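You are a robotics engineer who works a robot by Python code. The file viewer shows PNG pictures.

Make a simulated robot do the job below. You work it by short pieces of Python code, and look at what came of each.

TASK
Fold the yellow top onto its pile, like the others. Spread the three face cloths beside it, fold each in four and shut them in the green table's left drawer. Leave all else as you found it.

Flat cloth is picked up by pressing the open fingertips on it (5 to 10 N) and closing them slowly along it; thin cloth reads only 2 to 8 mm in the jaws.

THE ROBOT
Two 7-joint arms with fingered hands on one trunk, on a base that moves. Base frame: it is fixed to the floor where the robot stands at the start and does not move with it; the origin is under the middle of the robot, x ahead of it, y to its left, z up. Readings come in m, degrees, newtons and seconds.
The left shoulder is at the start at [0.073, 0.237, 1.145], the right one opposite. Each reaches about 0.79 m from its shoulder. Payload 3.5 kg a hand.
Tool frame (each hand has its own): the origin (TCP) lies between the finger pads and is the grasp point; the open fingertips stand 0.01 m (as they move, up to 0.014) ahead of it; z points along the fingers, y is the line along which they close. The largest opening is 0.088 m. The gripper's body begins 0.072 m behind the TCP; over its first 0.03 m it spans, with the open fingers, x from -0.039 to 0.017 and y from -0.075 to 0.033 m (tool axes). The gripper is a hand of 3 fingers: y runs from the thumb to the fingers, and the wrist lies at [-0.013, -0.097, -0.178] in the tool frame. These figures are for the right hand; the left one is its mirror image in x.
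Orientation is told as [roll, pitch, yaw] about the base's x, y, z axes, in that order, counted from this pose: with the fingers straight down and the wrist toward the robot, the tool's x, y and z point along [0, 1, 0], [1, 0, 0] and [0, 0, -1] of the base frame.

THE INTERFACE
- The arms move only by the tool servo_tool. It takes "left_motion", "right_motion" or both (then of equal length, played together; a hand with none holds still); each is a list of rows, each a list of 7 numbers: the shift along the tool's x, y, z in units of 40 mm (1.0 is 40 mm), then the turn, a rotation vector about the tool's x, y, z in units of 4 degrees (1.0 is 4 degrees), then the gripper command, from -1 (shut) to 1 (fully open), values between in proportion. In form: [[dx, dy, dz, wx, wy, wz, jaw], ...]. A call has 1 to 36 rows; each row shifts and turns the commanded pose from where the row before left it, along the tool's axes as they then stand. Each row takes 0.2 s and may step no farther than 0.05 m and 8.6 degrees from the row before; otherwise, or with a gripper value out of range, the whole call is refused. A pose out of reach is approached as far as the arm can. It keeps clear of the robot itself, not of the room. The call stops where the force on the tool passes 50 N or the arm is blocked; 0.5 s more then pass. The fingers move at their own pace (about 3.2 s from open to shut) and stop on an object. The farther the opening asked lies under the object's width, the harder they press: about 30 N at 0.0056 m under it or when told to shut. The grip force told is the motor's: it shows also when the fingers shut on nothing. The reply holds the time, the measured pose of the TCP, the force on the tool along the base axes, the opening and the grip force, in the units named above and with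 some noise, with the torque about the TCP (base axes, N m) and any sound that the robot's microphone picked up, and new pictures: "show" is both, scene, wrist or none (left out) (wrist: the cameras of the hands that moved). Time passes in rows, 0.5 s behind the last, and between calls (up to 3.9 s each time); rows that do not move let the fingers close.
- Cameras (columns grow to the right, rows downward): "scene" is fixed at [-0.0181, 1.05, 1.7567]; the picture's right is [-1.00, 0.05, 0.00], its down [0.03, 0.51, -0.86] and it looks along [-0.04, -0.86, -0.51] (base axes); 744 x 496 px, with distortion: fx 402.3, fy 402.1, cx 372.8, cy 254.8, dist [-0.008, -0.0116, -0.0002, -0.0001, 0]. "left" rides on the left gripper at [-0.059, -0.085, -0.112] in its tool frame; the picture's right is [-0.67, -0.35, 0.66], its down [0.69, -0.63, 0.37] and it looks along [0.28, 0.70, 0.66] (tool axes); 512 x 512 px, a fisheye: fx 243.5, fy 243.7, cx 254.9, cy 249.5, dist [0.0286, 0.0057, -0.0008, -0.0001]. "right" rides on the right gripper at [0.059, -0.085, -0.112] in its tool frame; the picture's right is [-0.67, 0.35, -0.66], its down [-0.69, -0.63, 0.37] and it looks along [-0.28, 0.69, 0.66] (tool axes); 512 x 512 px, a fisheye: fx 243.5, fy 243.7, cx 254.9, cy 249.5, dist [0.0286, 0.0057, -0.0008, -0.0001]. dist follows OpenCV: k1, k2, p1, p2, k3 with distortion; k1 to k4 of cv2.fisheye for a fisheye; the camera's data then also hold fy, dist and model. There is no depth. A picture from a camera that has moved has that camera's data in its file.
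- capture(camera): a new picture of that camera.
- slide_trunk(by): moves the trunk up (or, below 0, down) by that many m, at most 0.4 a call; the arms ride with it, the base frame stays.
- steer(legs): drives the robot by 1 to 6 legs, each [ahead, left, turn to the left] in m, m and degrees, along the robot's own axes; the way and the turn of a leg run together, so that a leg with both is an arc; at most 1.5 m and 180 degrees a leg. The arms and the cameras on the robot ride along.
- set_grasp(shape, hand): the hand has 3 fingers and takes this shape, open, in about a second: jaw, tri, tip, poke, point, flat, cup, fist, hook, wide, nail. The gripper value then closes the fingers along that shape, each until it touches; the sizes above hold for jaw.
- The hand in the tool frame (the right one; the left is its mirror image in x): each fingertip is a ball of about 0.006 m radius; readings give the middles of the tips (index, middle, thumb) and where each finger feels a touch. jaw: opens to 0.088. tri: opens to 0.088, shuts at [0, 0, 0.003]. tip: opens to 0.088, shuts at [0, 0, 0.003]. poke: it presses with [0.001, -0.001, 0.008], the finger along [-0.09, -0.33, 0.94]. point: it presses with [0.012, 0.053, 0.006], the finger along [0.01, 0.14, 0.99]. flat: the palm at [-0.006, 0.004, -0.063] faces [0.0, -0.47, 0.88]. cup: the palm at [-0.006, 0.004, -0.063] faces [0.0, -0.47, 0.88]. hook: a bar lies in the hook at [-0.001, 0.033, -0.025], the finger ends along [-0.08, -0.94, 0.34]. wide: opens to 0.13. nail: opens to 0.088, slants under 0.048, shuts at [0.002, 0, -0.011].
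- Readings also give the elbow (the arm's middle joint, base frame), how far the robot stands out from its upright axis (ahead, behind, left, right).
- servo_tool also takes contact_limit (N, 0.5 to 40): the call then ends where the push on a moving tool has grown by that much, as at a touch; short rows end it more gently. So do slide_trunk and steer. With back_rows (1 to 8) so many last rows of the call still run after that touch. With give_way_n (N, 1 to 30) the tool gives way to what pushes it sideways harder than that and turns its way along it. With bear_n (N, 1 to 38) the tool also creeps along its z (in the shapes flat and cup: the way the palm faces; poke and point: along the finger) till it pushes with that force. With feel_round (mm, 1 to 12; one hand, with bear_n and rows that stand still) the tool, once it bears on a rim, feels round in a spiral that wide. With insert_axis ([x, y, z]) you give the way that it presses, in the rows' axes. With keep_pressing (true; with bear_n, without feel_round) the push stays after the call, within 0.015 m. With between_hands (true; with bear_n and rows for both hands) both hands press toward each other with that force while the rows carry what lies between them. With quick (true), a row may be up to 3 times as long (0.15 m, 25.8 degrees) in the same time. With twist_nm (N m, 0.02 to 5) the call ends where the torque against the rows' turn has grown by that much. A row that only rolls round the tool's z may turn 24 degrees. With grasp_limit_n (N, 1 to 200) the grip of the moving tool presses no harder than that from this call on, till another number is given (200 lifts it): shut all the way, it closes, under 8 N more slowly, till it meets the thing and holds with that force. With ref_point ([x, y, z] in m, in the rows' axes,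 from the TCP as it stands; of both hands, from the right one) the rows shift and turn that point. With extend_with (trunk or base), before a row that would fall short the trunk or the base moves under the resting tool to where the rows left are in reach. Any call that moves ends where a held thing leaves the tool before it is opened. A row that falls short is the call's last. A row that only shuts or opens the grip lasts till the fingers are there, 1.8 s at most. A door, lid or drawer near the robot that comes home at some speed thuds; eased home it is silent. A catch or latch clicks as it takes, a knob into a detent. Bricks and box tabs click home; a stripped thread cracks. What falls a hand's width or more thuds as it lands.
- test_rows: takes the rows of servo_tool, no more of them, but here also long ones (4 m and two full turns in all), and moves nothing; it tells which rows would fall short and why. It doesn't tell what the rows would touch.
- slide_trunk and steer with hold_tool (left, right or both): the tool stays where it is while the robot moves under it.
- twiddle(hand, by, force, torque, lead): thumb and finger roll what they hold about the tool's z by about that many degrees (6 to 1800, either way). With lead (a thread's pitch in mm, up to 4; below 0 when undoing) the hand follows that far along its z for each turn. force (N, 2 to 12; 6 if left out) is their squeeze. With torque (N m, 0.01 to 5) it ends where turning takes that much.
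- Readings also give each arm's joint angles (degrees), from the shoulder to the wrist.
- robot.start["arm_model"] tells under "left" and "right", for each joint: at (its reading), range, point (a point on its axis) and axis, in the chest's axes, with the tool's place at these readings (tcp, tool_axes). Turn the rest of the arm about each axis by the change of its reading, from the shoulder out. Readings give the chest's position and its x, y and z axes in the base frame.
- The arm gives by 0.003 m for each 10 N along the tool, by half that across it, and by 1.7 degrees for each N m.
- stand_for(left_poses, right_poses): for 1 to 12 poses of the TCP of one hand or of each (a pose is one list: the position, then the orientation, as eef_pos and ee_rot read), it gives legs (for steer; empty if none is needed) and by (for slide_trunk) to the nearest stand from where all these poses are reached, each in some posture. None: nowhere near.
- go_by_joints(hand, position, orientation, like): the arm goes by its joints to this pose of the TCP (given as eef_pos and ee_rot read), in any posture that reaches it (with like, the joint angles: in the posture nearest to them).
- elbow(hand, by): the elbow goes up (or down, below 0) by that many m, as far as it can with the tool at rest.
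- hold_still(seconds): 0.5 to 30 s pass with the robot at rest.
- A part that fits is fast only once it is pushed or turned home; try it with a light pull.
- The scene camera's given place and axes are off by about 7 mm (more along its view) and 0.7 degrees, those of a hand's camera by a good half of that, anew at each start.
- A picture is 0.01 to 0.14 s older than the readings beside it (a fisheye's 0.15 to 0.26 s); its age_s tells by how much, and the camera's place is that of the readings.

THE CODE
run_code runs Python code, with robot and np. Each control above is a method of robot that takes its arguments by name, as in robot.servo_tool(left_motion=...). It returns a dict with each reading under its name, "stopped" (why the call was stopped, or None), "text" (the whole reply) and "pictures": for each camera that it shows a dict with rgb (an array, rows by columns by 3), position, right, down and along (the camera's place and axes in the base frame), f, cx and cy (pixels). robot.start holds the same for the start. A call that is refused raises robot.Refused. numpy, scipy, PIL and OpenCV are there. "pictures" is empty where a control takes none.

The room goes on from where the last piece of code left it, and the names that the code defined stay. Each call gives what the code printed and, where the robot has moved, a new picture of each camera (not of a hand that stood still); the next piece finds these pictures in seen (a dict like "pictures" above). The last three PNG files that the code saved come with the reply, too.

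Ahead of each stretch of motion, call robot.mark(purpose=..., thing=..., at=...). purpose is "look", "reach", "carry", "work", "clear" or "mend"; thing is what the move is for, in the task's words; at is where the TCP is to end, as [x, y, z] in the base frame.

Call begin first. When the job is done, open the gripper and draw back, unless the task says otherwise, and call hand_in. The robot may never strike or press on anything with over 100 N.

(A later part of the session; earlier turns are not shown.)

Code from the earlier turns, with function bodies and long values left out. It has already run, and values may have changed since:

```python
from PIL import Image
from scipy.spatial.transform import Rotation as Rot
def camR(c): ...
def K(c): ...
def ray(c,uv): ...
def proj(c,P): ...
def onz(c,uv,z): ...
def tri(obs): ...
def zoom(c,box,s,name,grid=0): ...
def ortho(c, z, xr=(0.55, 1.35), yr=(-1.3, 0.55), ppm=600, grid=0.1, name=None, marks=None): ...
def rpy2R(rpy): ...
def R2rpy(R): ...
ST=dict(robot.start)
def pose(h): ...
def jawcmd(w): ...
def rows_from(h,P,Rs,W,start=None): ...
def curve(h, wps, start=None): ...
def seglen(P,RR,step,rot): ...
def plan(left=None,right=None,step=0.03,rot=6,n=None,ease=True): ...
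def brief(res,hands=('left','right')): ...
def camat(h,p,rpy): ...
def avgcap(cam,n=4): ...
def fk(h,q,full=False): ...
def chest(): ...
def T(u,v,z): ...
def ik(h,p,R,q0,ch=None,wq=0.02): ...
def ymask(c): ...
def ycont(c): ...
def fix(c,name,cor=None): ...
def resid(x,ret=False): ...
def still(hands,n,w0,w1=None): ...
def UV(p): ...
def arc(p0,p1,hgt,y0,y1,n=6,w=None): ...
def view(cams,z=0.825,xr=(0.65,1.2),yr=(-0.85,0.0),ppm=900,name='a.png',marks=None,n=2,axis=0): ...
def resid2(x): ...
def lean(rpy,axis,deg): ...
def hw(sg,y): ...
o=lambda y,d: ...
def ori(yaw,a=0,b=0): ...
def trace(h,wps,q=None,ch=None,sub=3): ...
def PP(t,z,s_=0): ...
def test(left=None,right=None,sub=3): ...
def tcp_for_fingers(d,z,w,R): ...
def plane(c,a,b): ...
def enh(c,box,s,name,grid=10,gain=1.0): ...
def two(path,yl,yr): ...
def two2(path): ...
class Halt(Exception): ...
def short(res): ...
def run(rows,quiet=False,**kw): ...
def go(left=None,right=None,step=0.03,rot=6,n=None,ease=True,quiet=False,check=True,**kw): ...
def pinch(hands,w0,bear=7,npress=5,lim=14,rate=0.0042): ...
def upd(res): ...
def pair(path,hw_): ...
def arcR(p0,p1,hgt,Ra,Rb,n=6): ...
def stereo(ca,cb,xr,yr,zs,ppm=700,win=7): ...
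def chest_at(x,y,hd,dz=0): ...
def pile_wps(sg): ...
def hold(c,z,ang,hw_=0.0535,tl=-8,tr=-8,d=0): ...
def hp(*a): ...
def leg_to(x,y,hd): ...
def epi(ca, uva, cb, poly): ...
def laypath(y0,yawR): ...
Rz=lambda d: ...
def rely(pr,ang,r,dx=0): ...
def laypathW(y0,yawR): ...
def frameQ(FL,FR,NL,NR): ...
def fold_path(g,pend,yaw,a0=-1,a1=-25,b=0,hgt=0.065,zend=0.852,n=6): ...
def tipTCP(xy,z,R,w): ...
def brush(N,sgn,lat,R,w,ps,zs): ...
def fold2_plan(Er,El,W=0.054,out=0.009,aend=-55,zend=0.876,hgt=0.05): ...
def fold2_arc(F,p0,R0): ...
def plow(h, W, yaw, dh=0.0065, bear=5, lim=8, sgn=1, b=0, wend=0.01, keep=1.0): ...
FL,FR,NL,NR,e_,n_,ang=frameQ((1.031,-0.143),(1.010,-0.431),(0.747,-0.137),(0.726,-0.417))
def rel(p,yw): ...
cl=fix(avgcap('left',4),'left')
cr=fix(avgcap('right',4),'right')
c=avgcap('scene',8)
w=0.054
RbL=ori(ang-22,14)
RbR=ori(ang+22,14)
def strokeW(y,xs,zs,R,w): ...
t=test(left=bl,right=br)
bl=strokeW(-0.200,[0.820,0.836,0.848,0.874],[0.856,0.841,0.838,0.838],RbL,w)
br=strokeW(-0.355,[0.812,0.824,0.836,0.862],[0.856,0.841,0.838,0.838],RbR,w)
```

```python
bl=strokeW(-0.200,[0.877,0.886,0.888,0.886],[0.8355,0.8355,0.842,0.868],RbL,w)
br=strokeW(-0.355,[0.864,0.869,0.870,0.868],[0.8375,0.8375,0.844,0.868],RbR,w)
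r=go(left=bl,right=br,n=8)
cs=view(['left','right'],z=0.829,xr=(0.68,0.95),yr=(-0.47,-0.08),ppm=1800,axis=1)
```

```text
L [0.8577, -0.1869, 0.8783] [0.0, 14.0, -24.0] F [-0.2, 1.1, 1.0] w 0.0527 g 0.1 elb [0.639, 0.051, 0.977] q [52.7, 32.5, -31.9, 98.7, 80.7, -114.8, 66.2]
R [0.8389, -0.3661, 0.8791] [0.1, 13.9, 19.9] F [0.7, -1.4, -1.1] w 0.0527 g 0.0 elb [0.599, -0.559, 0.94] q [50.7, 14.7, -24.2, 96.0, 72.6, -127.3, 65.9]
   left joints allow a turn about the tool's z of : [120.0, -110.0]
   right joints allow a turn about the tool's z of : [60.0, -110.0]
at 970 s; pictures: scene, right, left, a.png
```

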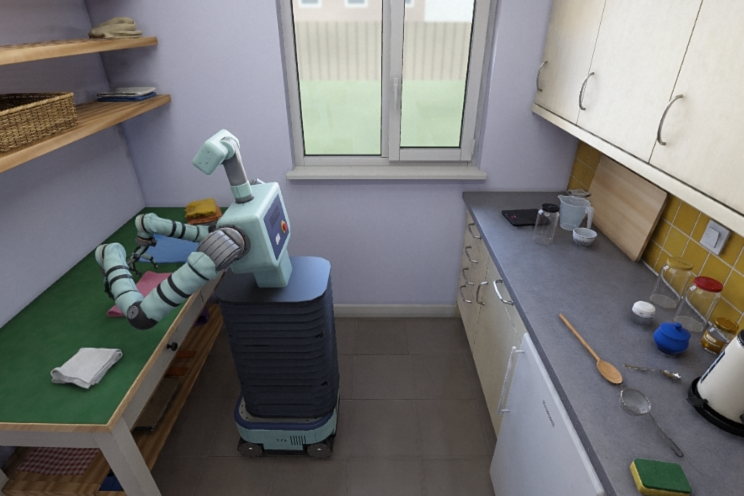

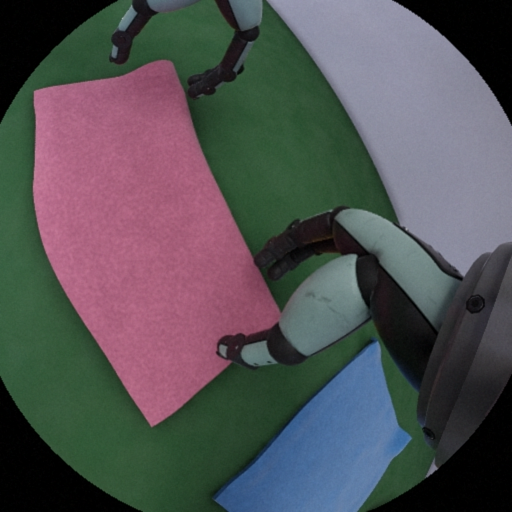

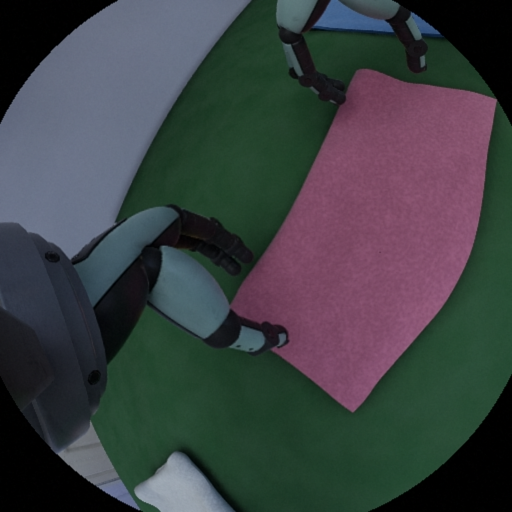

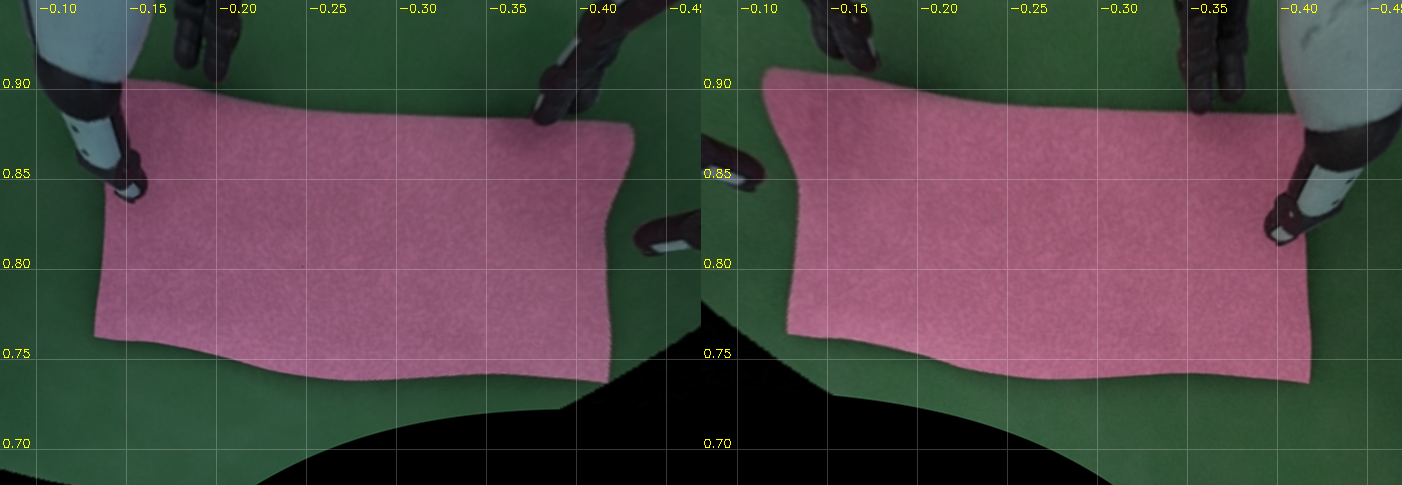

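```python
F=fold2_plan((0.809,-0.4175),(0.831,-0.137),aend=-50,zend=0.879)
print(F)
R0=ori(F['yaw'],F['a0'])
pL,_=pose('left'); pR,_=pose('right')
wl=[(np.array([0.845,-0.26,0.915]),ori(-55,10),0.054),(F['P0']+[0.003,0.008,0.04],ori(F['yaw']+3,F['a0']),0.054),(F['P0']+[0,0,0.001],R0,0.054)]
wr=[(np.array([0.835,-0.47,0.915]),ori(30,8),0.054),(np.array([0.83,-0.575,0.925]),ori(48,0),0.054),(np.array([0.83,-0.59,0.925]),ori(50,0),0.054)]
t=test(left=wl+fold2_arc(F,F['Pg'],ori(F['yaw'],16)),right=wr)
if t['ok']:
    robot.mark(purpose="reach",thing="pink face cloth, right end",at=[float(x) for x in F['P0']])
    r=go(left=wl,right=wr,step=0.028,rot=7)
    cs=view(['left','right'],z=0.829,xr=(0.68,0.95),yr=(-0.5,-0.2),ppm=1800,axis=1)
```

```text
{'d': array([0.0782, 0.9969]), 'yaw': np.float64(-94.4846060095446), 'sep': 0.066, 'P0': array([ 0.8109, -0.3936,  0.8385]), 'Pg': array([ 0.8126, -0.3716,  0.838 ]), 'Pe': array([ 0.8271, -0.1868,  0.879 ]), 'W': 0.054, 'aend': -50, 'hgt': 0.05, 'a0': np.float64(5.651927990197798)}
27 rows: ['left hand would fall short: row 4, 5, 6, 7, 8, 9, 10, 11, 12, 13, 14, 15, 16, 17 (row 4: the arm is stretched; short by 0.005 m and 1.0 degrees; another posture of the arm reaches the last pose; with extend_with the robot looks for a place from which the rows are in reach)', 'right hand would fall short: row 11, 12, 13, 14, 15, 16, 17, 18, 19, 20, 21, 22, 23, 24, 25, 26, 27 (row 11: the arm is stretched; short by 0.012 m and 2.0 degrees; no clear posture reaches the last pose from here; it does with the base 0.1 m ahead and 0.0 to the left and the trunk moved by -0.15; with extend_with the robot looks for a place from which the rows are in reach)']
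at 970 s; pictures: scene
```

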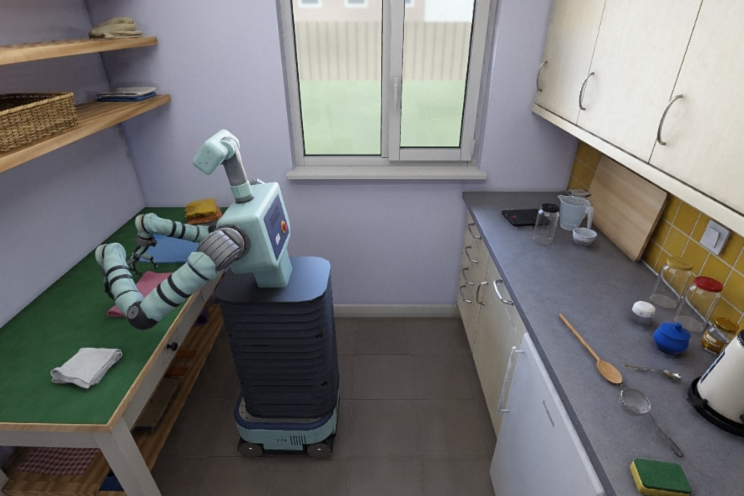

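```python
print(pose('left'),pose('right'))
print(ST['robot x, y, heading'], {k:v for k,v in ST.items() if 'chest' in k})
for k in (1,2,3):
    print(k); t=test(left=wl[:k]); t=test(right=wr[:k])
print(wl,wr)
```

```text
(array([ 0.8577, -0.1869,  0.8783]), array([[ 0.8519, -0.4943, -0.1732],
       [-0.4649, -0.8659,  0.1846],
       [-0.2412, -0.0767, -0.9674]])) (array([ 0.8389, -0.3661,  0.8791]), array([[ 0.9365,  0.244 , -0.2517],
       [ 0.2559, -0.9666,  0.0151],
       [-0.2396, -0.0786, -0.9677]]))
[0.3188, -0.2762, -3.2] {'chest position': [0.3406, -0.2788, 1.1437], 'chest axes': [[0.9874, -0.056, -0.1483], [0.0566, 0.9984, -0.0003], [0.1481, -0.0081, 0.9889]]}
1
3 rows: ['every row is in reach']
3 rows: ['every row is in reach']
2
6 rows: ['left hand would fall short: row 5, 6 (row 5: the arm is stretched; short by 0.041 m and 11.0 degrees; no clear posture reaches the last pose from here; it does with the base 0.1 m ahead and 0.0 to the left and the trunk moved by -0.15; with extend_with the robot looks for a place from which the rows are in reach)']
6 rows: ['right hand would fall short: row 4, 5, 6 (row 4: the arm is stretched; short by 0.021 m and 4.0 degrees; the last pose is in reach with the trunk moved by -0.2 m; with extend_with the robot looks for a place from which the rows are in reach)']
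3
9 rows: ['left hand would fall short: row 4, 5, 6, 7, 8, 9 (row 4: the arm is stretched; short by 0.005 m and 1.0 degrees; the last pose is in reach with the trunk moved by -0.15 m; with extend_with the robot looks for a place from which the rows are in reach)']
9 rows: ['right hand would fall short: row 4, 5, 6, 7, 8 (row 4: the arm is stretched; short by 0.027 m and 4.0 degrees; no clear posture reaches the last pose from here; it does with the base 0.1 m ahead and 0.0 to the left and the trunk moved by -0.15; with extend_with the robot looks for a place from which the rows are in reach)']
[(array([ 0.845, -0.26 ,  0.915]), array([[ 0.5078, -0.8295,  0.2324],
       [-0.8615, -0.4889,  0.137 ],
       [ 0.    , -0.2698, -0.9629]]), 0.054), (array([ 0.8139, -0.3856,  0.8785]), array([[-0.104 , -0.9753,  0.1949],
       [-0.9946,  0.102 , -0.0204],
       [ 0.    , -0.196 , -0.9806]]), 0.054), (array([ 0.8109, -0.3936,  0.8395]), array([[ 0.9969, -0.0778,  0.0077],
       [-0.0782, -0.9921,  0.0982],
       [ 0.    , -0.0985, -0.9951]]), 0.054)] [(array([ 0.835, -0.47 ,  0.915]), array([[ 0.9025,  0.4186, -0.1017],
       [ 0.4308, -0.877 ,  0.213 ],
       [ 0.    , -0.236 , -0.9717]]), 0.054), (array([ 0.83 , -0.575,  0.925]), array([[ 0.7252,  0.6852, -0.0678],
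       [ 0.6885, -0.7217,  0.0714],
       [ 0.    , -0.0985, -0.9951]]), 0.054), (array([ 0.83 , -0.59 ,  0.925]), array([[ 0.7007,  0.71  , -0.0703],
       [ 0.7134, -0.6973,  0.069 ],
       [ 0.    , -0.0985, -0.9951]]), 0.054)]
at 970 s; pictures: scene
```

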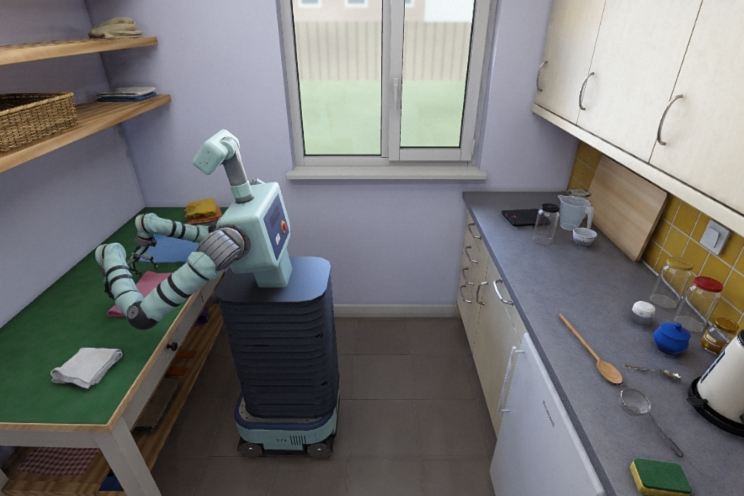

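```python
R0=np.array([[0.,1,0],[1,0,0],[0,0,-1]])
import types,builtins
used=set()
for k,f in list(globals().items()):
    if isinstance(f,types.FunctionType) and k in ('ori','go','pinch','plow','plan','curve','seglen','rows_from','run','_run0','pose','upd','brief','test','view','fix','avgcap','ortho','proj','ray','onz','tri','jawcmd','short','rpy2R','arcR','trace','leg_to','enh','zoom'):
        def names(co):
            s=set(co.co_names)
            for c in co.co_consts:
                if isinstance(c,types.CodeType): s|=names(c)
            return s
        used|={n for n in names(f.__code__) if n in globals() and not callable(globals()[n]) and not isinstance(globals()[n],types.ModuleType)}
print(used)
print(pose('left')[1].round(3), ori(-24,14).round(3))
Rp=ori(F['yaw'],F['a0'])
wl=[(np.array([0.845,-0.26,0.915]),ori(-55,10),0.054),(F['P0']+[0.003,0.008,0.04],ori(F['yaw']+3,F['a0']),0.054),(F['P0']+[0,0,0.001],Rp,0.054)]
wr=[(np.array([0.835,-0.47,0.915]),ori(30,8),0.054),(np.array([0.83,-0.575,0.925]),ori(48,0),0.054),(np.array([0.83,-0.59,0.925]),ori(50,0),0.054)]
t=test(left=wl+fold2_arc(F,F['Pg'],ori(F['yaw'],16)),right=wr)
```

```text
{'ST', 'COR', 'JAW', 'CAMT', 'R0', 'robot'}
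[[ 0.407  0.886 -0.221]
 [ 0.914 -0.395  0.098]
 [-0.    -0.242 -0.97 ]] [[ 0.407  0.886 -0.221]
 [ 0.914 -0.395  0.098]
 [ 0.    -0.242 -0.97 ]]
27 rows: ['every row is in reach']
at 970 s; pictures: scene
```

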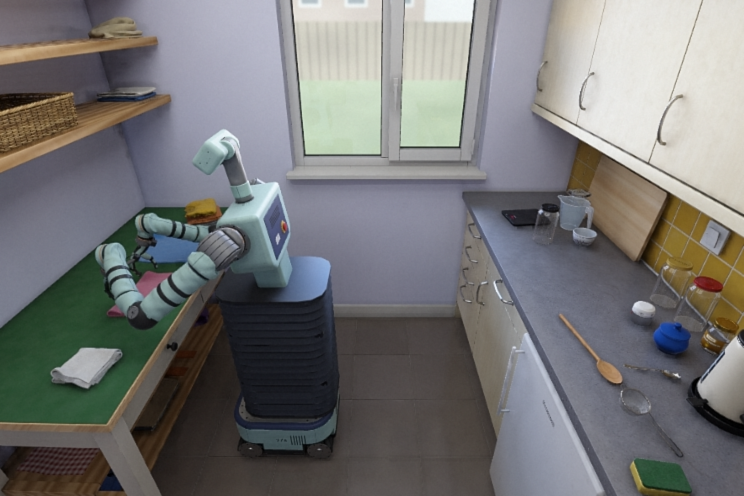

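```python
def rpy2R(rpy): return Rot.from_euler('xyz',rpy,degrees=True).as_matrix()@np.array([[0.,1,0],[1,0,0],[0,0,-1]])
robot.mark(purpose="reach",thing="pink face cloth, right end",at=[float(x) for x in F['P0']])
r=go(left=wl,right=wr,step=0.028,rot=7)
cs=view(['left','right'],z=0.829,xr=(0.68,0.95),yr=(-0.5,-0.2),ppm=1800,axis=1)
```

```text
L [0.8109, -0.3939, 0.8404] [0.2, 5.9, -94.5] F [-2.1, 0.6, 1.2] w 0.0527 g 0.1 elb [0.6599, -0.085, 0.983] q [63.7, 9.2, -41.8, 71.5, 90.2, -93.1, -8.2]
R [0.8298, -0.5894, 0.9249] [0.0, -0.2, 50.0] F [-0.3, 0.9, 0.5] w 0.0527 g 0.0 elb [0.536, -0.683, 0.943] q [37.7, 35.0, 7.8, 98.7, 103.9, -122.8, 10.2]
   left joints allow a turn about the tool's z of : [40.0, -110.0]
   right joints allow a turn about the tool's z of : [170.0, -80.0]
at 974 s; pictures: scene, right, left, a.png
```

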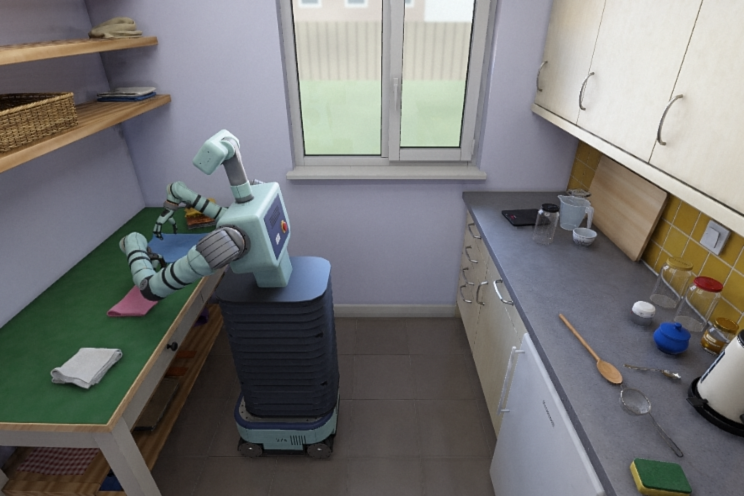

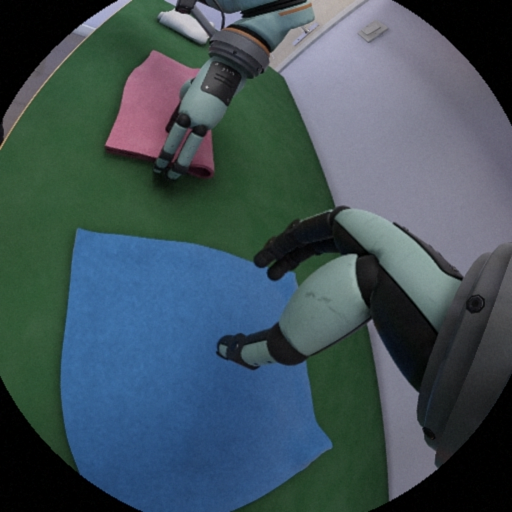

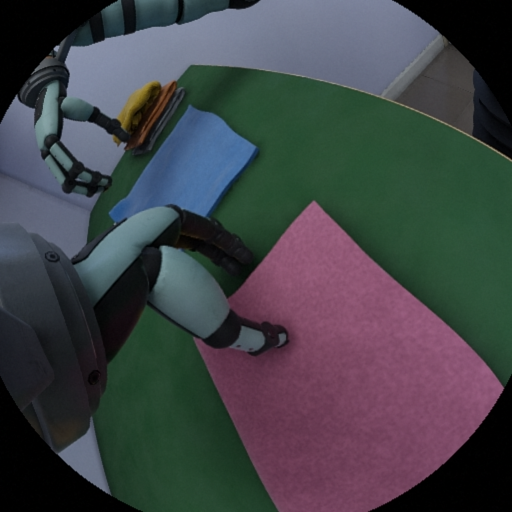

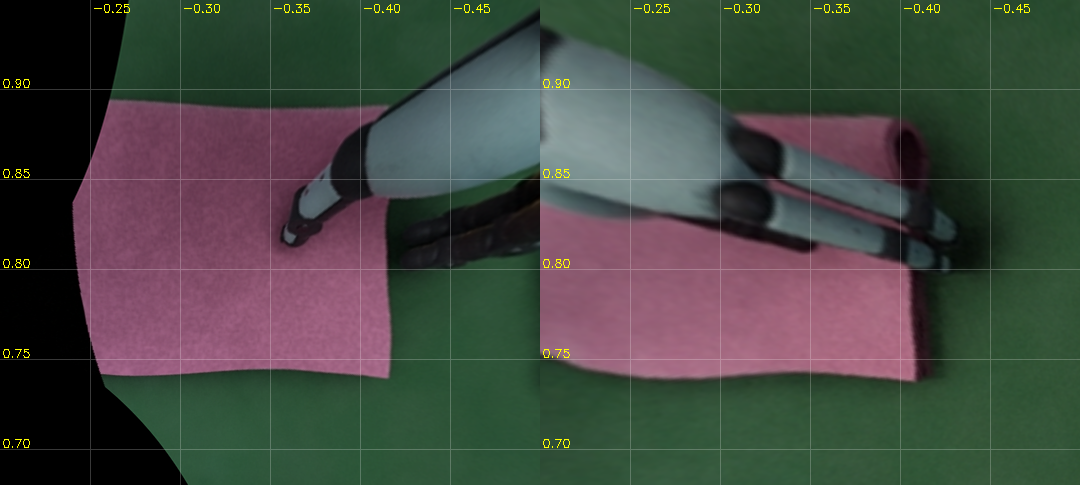

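```python
r=plow('left',0.054,F['yaw'])
```

```text
pressed [0.8103, -0.3939, 0.8349] [-2.2, 1.1, 5.4]
L [0.8119, -0.3739, 0.8336] [-0.5, 14.5, -94.3] F [-2.3, -1.4, 5.5] w 0.0153 g 7.8 elb [0.667, -0.088, 0.995] q [66.5, 9.8, -45.4, 69.9, 91.5, -99.3, -2.7]
   left_mean force : [-2.19, -1.75, 5.24]
   left_touch : [[-0.0076, 0.0101, 0.0082], None, None]
   right_mean force : [-0.41, 0.81, 0.54]
   left joints allow a turn about the tool's z of : [40.0, -110.0]
[[-0.0043, 0.0108, 0.0029], [0.0082, 0.0127, 0.0028], [0.0002, -0.0077, 0.0011]]
at 978 s; pictures: scene, left
```

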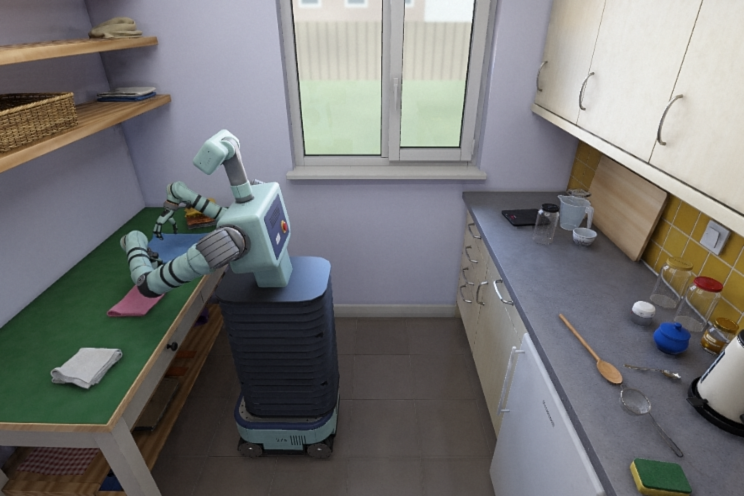

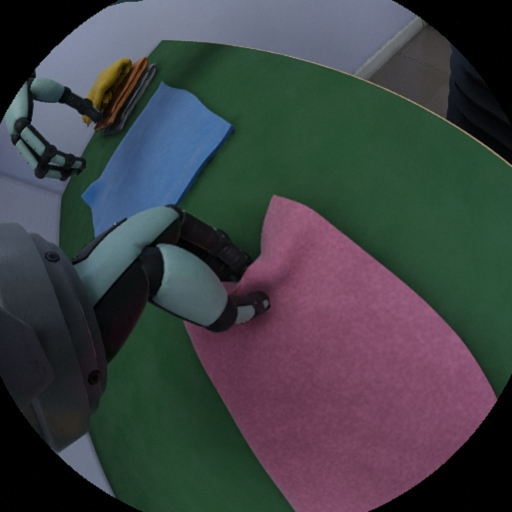

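```python
c=avgcap('right',4); enh(c,(90,90,240,200),7,'a.png',20,1.2)
cs=view(['scene','right'],z=0.829,xr=(0.68,0.95),yr=(-0.5,-0.08),ppm=1500,axis=1,name='b.png')
```

```text
at 978 s; pictures: a.png, b.png
```

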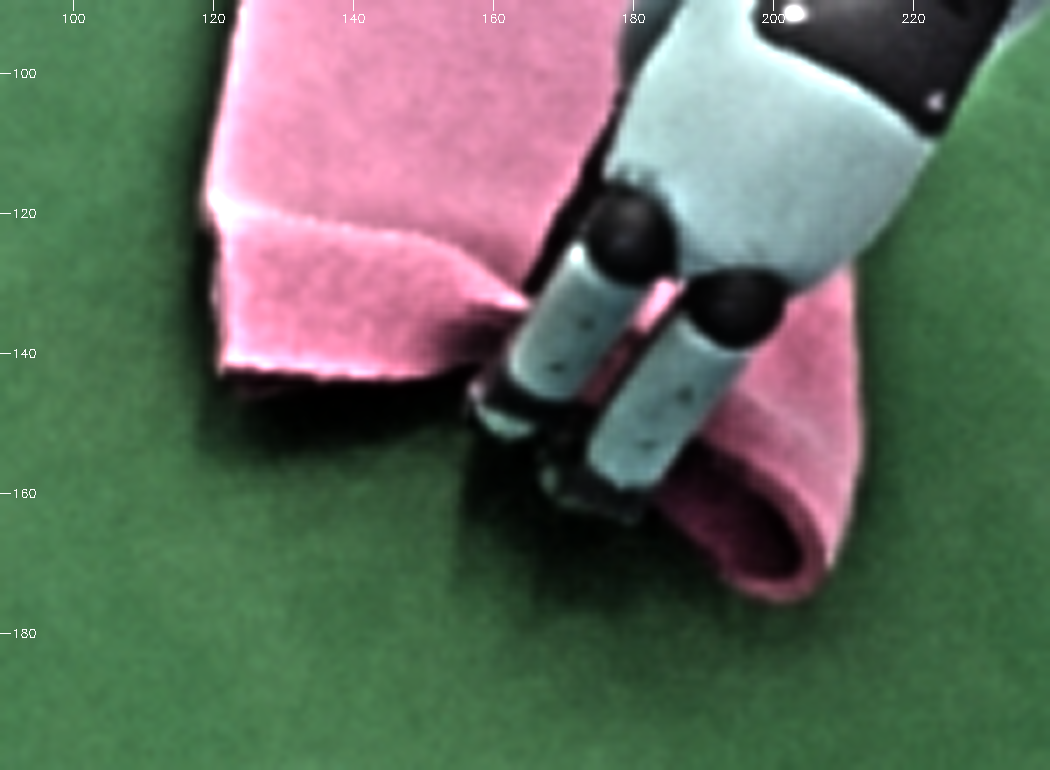

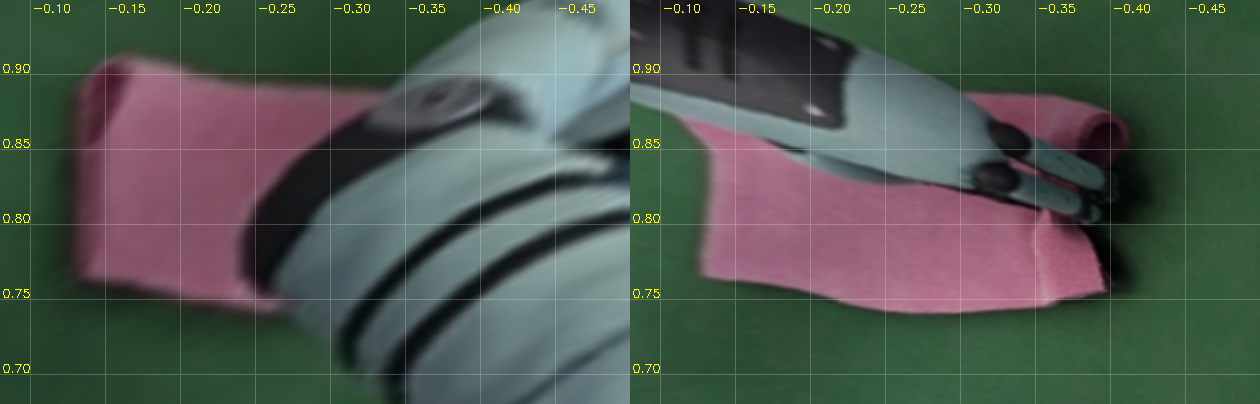

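```python
p,R=pose('left')
robot.mark(purpose="work",thing="pink face cloth, second fold",at=[float(x) for x in F['Pe']])
r=go(left=[(p+[0,0,0.004],R,0)]+fold2_arc(F,p+[0,0,0.003],R),step=0.014)
c=avgcap('scene',6); enh(c,(85,260,185,335),10,'a.png',20,1.0)
```

```text
L [0.8273, -0.1854, 0.8773] [0.6, -50.0, -95.1] F [0.7, 1.0, 1.9] w 0.0122 g 7.9 elb [0.569, 0.053, 0.907] q [34.7, 25.1, -4.9, 73.5, 144.2, -101.6, -50.9]
   left joints allow a turn about the tool's z of : [40.0, -170.0]
at 983 s; pictures: scene, left, a.png
```

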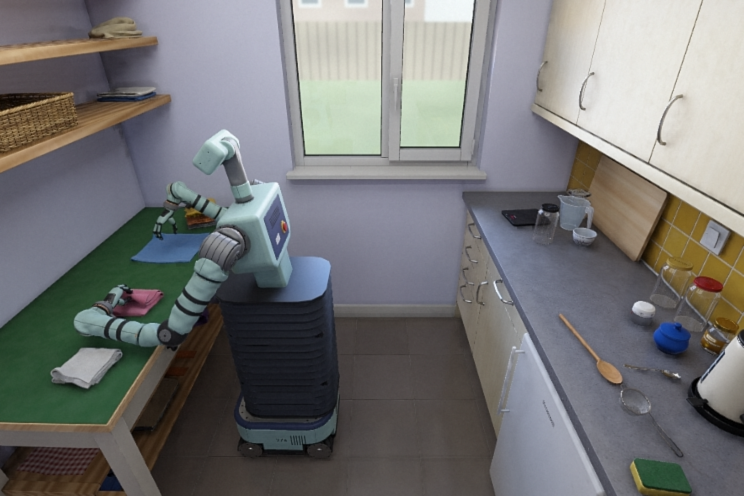

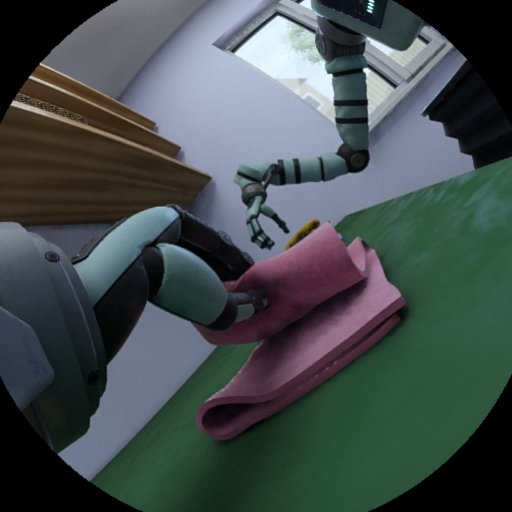

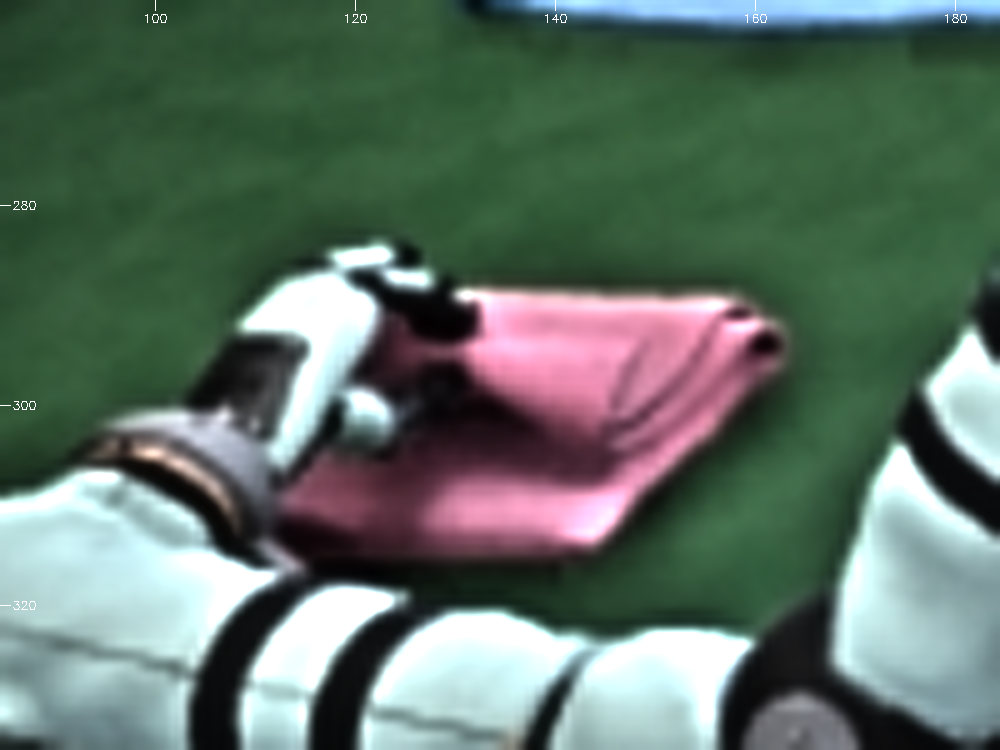

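```python
cs=view(['scene','right'],z=0.832,xr=(0.68,0.95),yr=(-0.4,-0.08),ppm=1800,axis=1,name='b.png')
c=avgcap('right',4); enh(c,(110,20,240,130),8,'a.png',20,1.2)
```

```text
at 983 s; pictures: b.png, a.png
```

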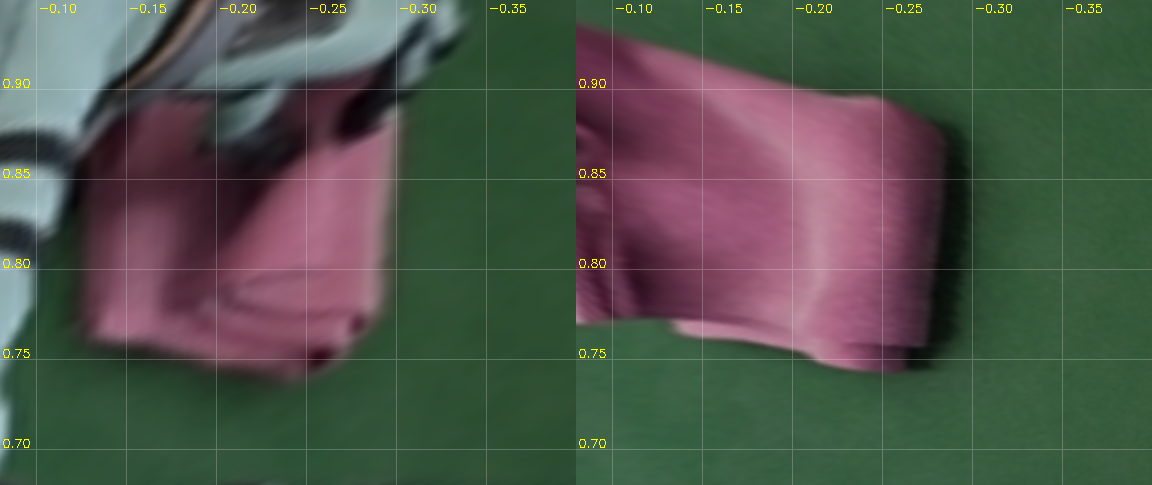

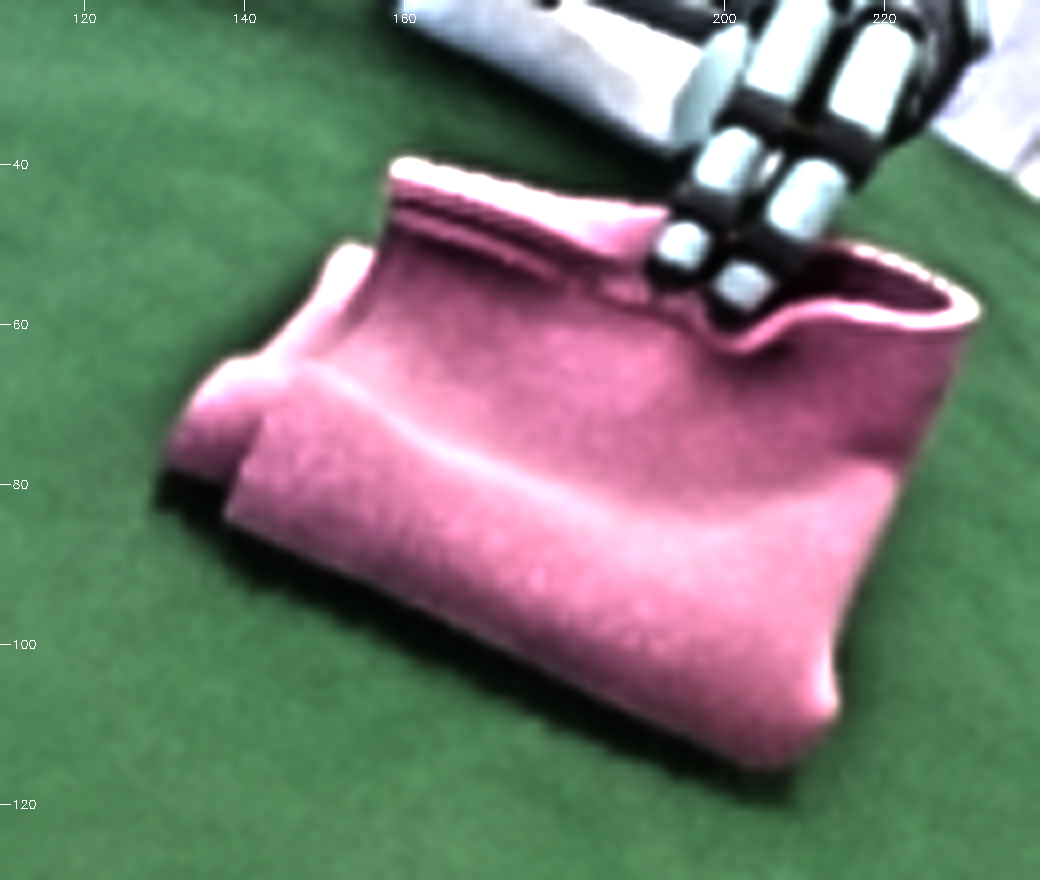

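```python
p,R=pose('left'); d3=np.r_[F['d'],0]; yw=F['yaw']
r=go(left=[(p+d3*0.005+[0,0,0.0],ori(yw,-50),0.0),(p+d3*0.010+[0,0,.004],ori(yw,-45),0.026),(p+d3*0.019+[0,0,.008],ori(yw,-28),0.046),(p+d3*0.023+[0,0,.012],ori(yw,-10),0.054)],n=10)
cs=view(['left','scene','right'],z=0.836,xr=(0.68,0.97),yr=(-0.35,-0.06),ppm=1600,axis=1,name='b.png')
```

```text
L [0.8292, -0.164, 0.8892] [-0.2, -10.2, -94.3] F [-2.0, 3.2, 1.4] w 0.0541 g 0.1 elb [0.6091, 0.099, 0.971] q [45.1, 39.6, -20.7, 90.7, 121.4, -100.4, -24.1]
   left joints allow a turn about the tool's z of : [80.0, -130.0]
at 986 s; pictures: scene, left, b.png
```

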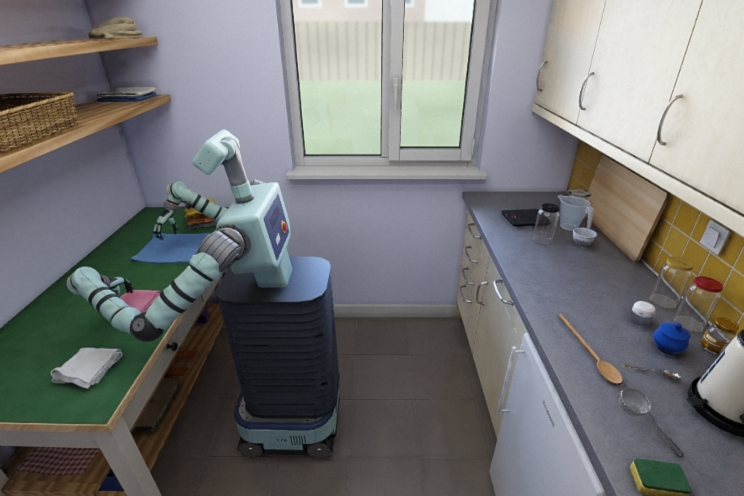

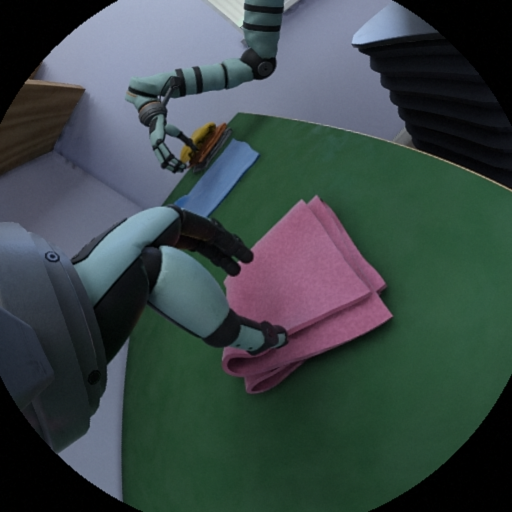

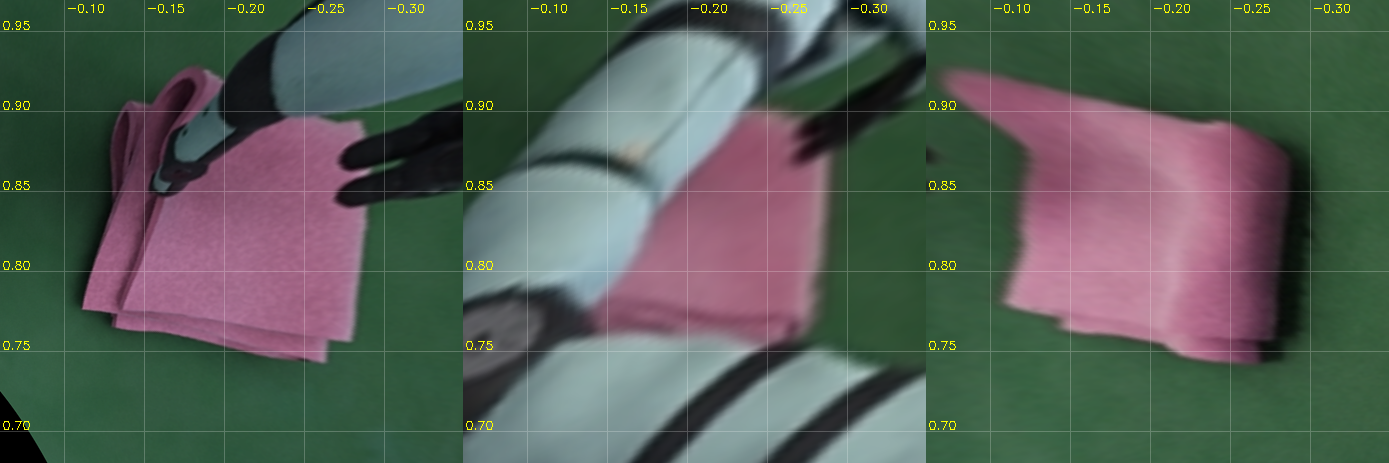

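```python
robot.mark(purpose="clear",thing="pink face cloth",at=[0.815,-0.125,0.97])
r=go(left=[(np.array([0.826,-0.15,0.935]),ori(-72,-4),0.05),(np.array([0.815,-0.125,0.97]),ori(-35,0),0.042)],right=[(np.array([0.825,-0.52,0.955]),ori(40,0),0.05),(np.array([0.815,-0.43,0.97]),ori(30,0),0.042)],step=0.03,rot=7)
cs=view(['left','scene','right'],z=0.836,xr=(0.68,0.97),yr=(-0.35,-0.06),ppm=1600,axis=1,name='b.png')
robot.mark(purpose="reach",thing="blue face cloth",at=[0.80,-0.50,0.97])
res=robot.steer(legs=[leg_to(0.305,-0.649,-3)]); upd(res); print(res['stopped'],ST['robot x, y, heading'])
cs=view(['left','right'],z=0.825,xr=(0.66,1.08),yr=(-0.88,-0.44),ppm=1600,axis=1)
```

```text
L [0.8155, -0.1244, 0.9701] [0.1, -0.3, -35.3] F [-0.7, -0.1, 2.0] w 0.0422 g 0.0 elb [0.596, 0.163, 1.035] q [47.4, 57.1, -24.2, 122.1, 90.8, -97.7, 55.1]
R [0.815, -0.4305, 0.969] [0.3, 0.3, 30.2] F [0.9, -0.9, 1.1] w 0.0422 g 0.1 elb [0.583, -0.639, 0.956] q [47.4, 29.3, -14.4, 116.4, 87.8, -125.2, 58.5]
   left joints allow a turn about the tool's z of : [110.0, -70.0]
   right joints allow a turn about the tool's z of : [70.0, -110.0]
None [0.309, -0.6477, -3.0]
at 992 s; pictures: scene, right, left, b.png, a.png
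```

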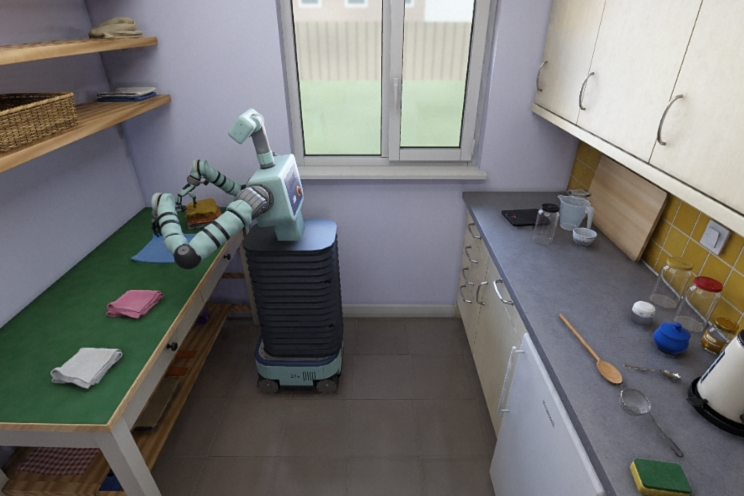

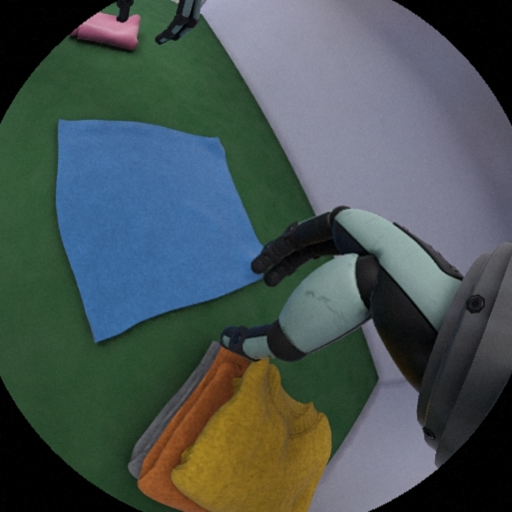

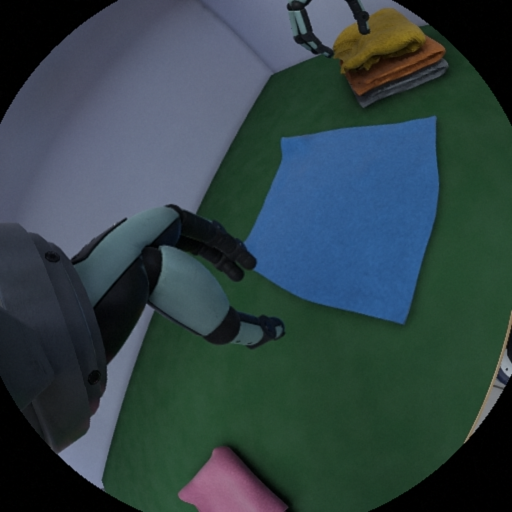

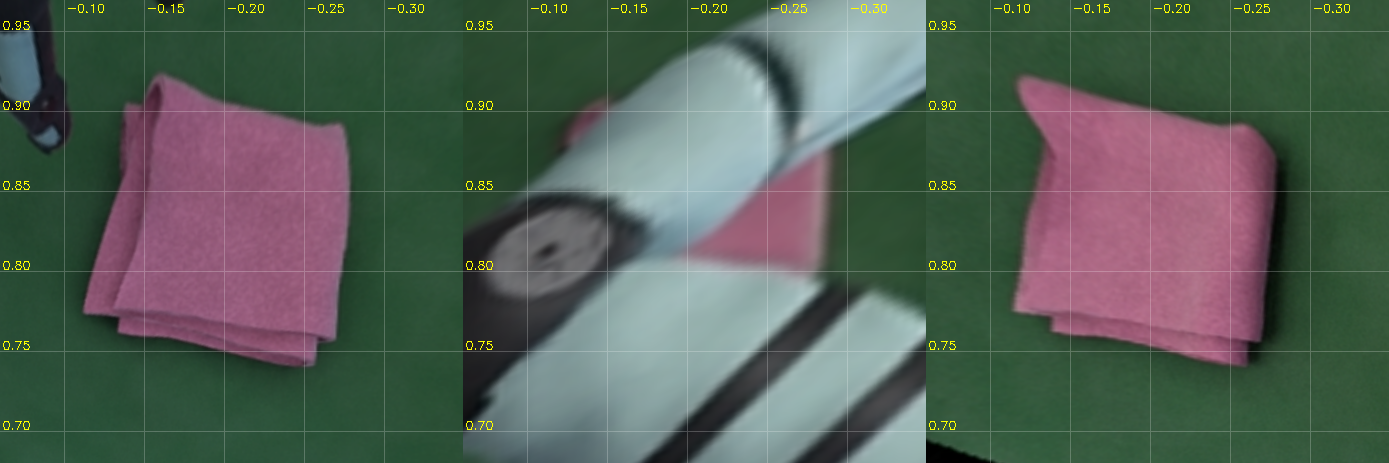

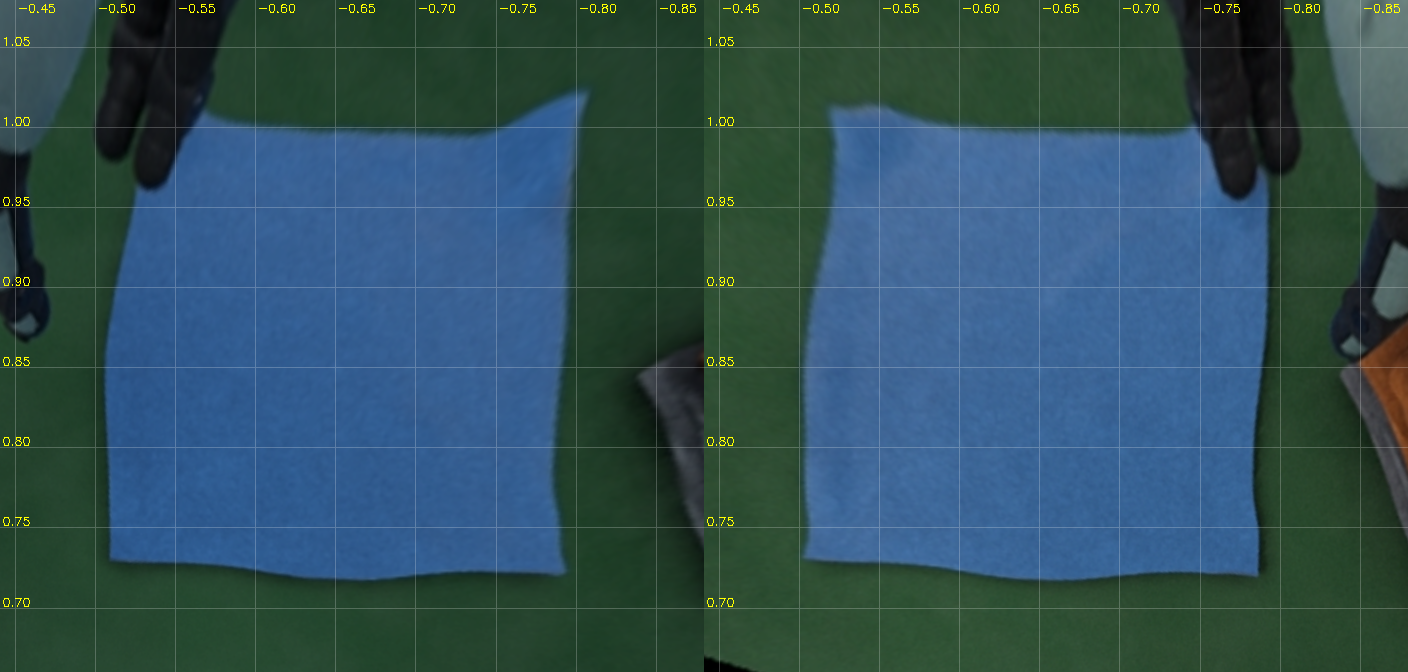

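```python
cl=fix(avgcap('left',6),'left'); cr=fix(avgcap('right',6),'right')
a=enh(cl,(255,115,335,195),8,None,20,1.4); b=enh(cr,(165,105,245,185),8,None,20,1.4); c_=enh(cr,(215,225,295,305),8,None,20,1.4)
Image.fromarray(np.concatenate([a,b,c_],1)).save('a.png')
c=avgcap('scene',8); enh(c,(120,195,230,275),10,'b.png',20,1.1)
```

```text
at 992 s; pictures: a.png, b.png
```

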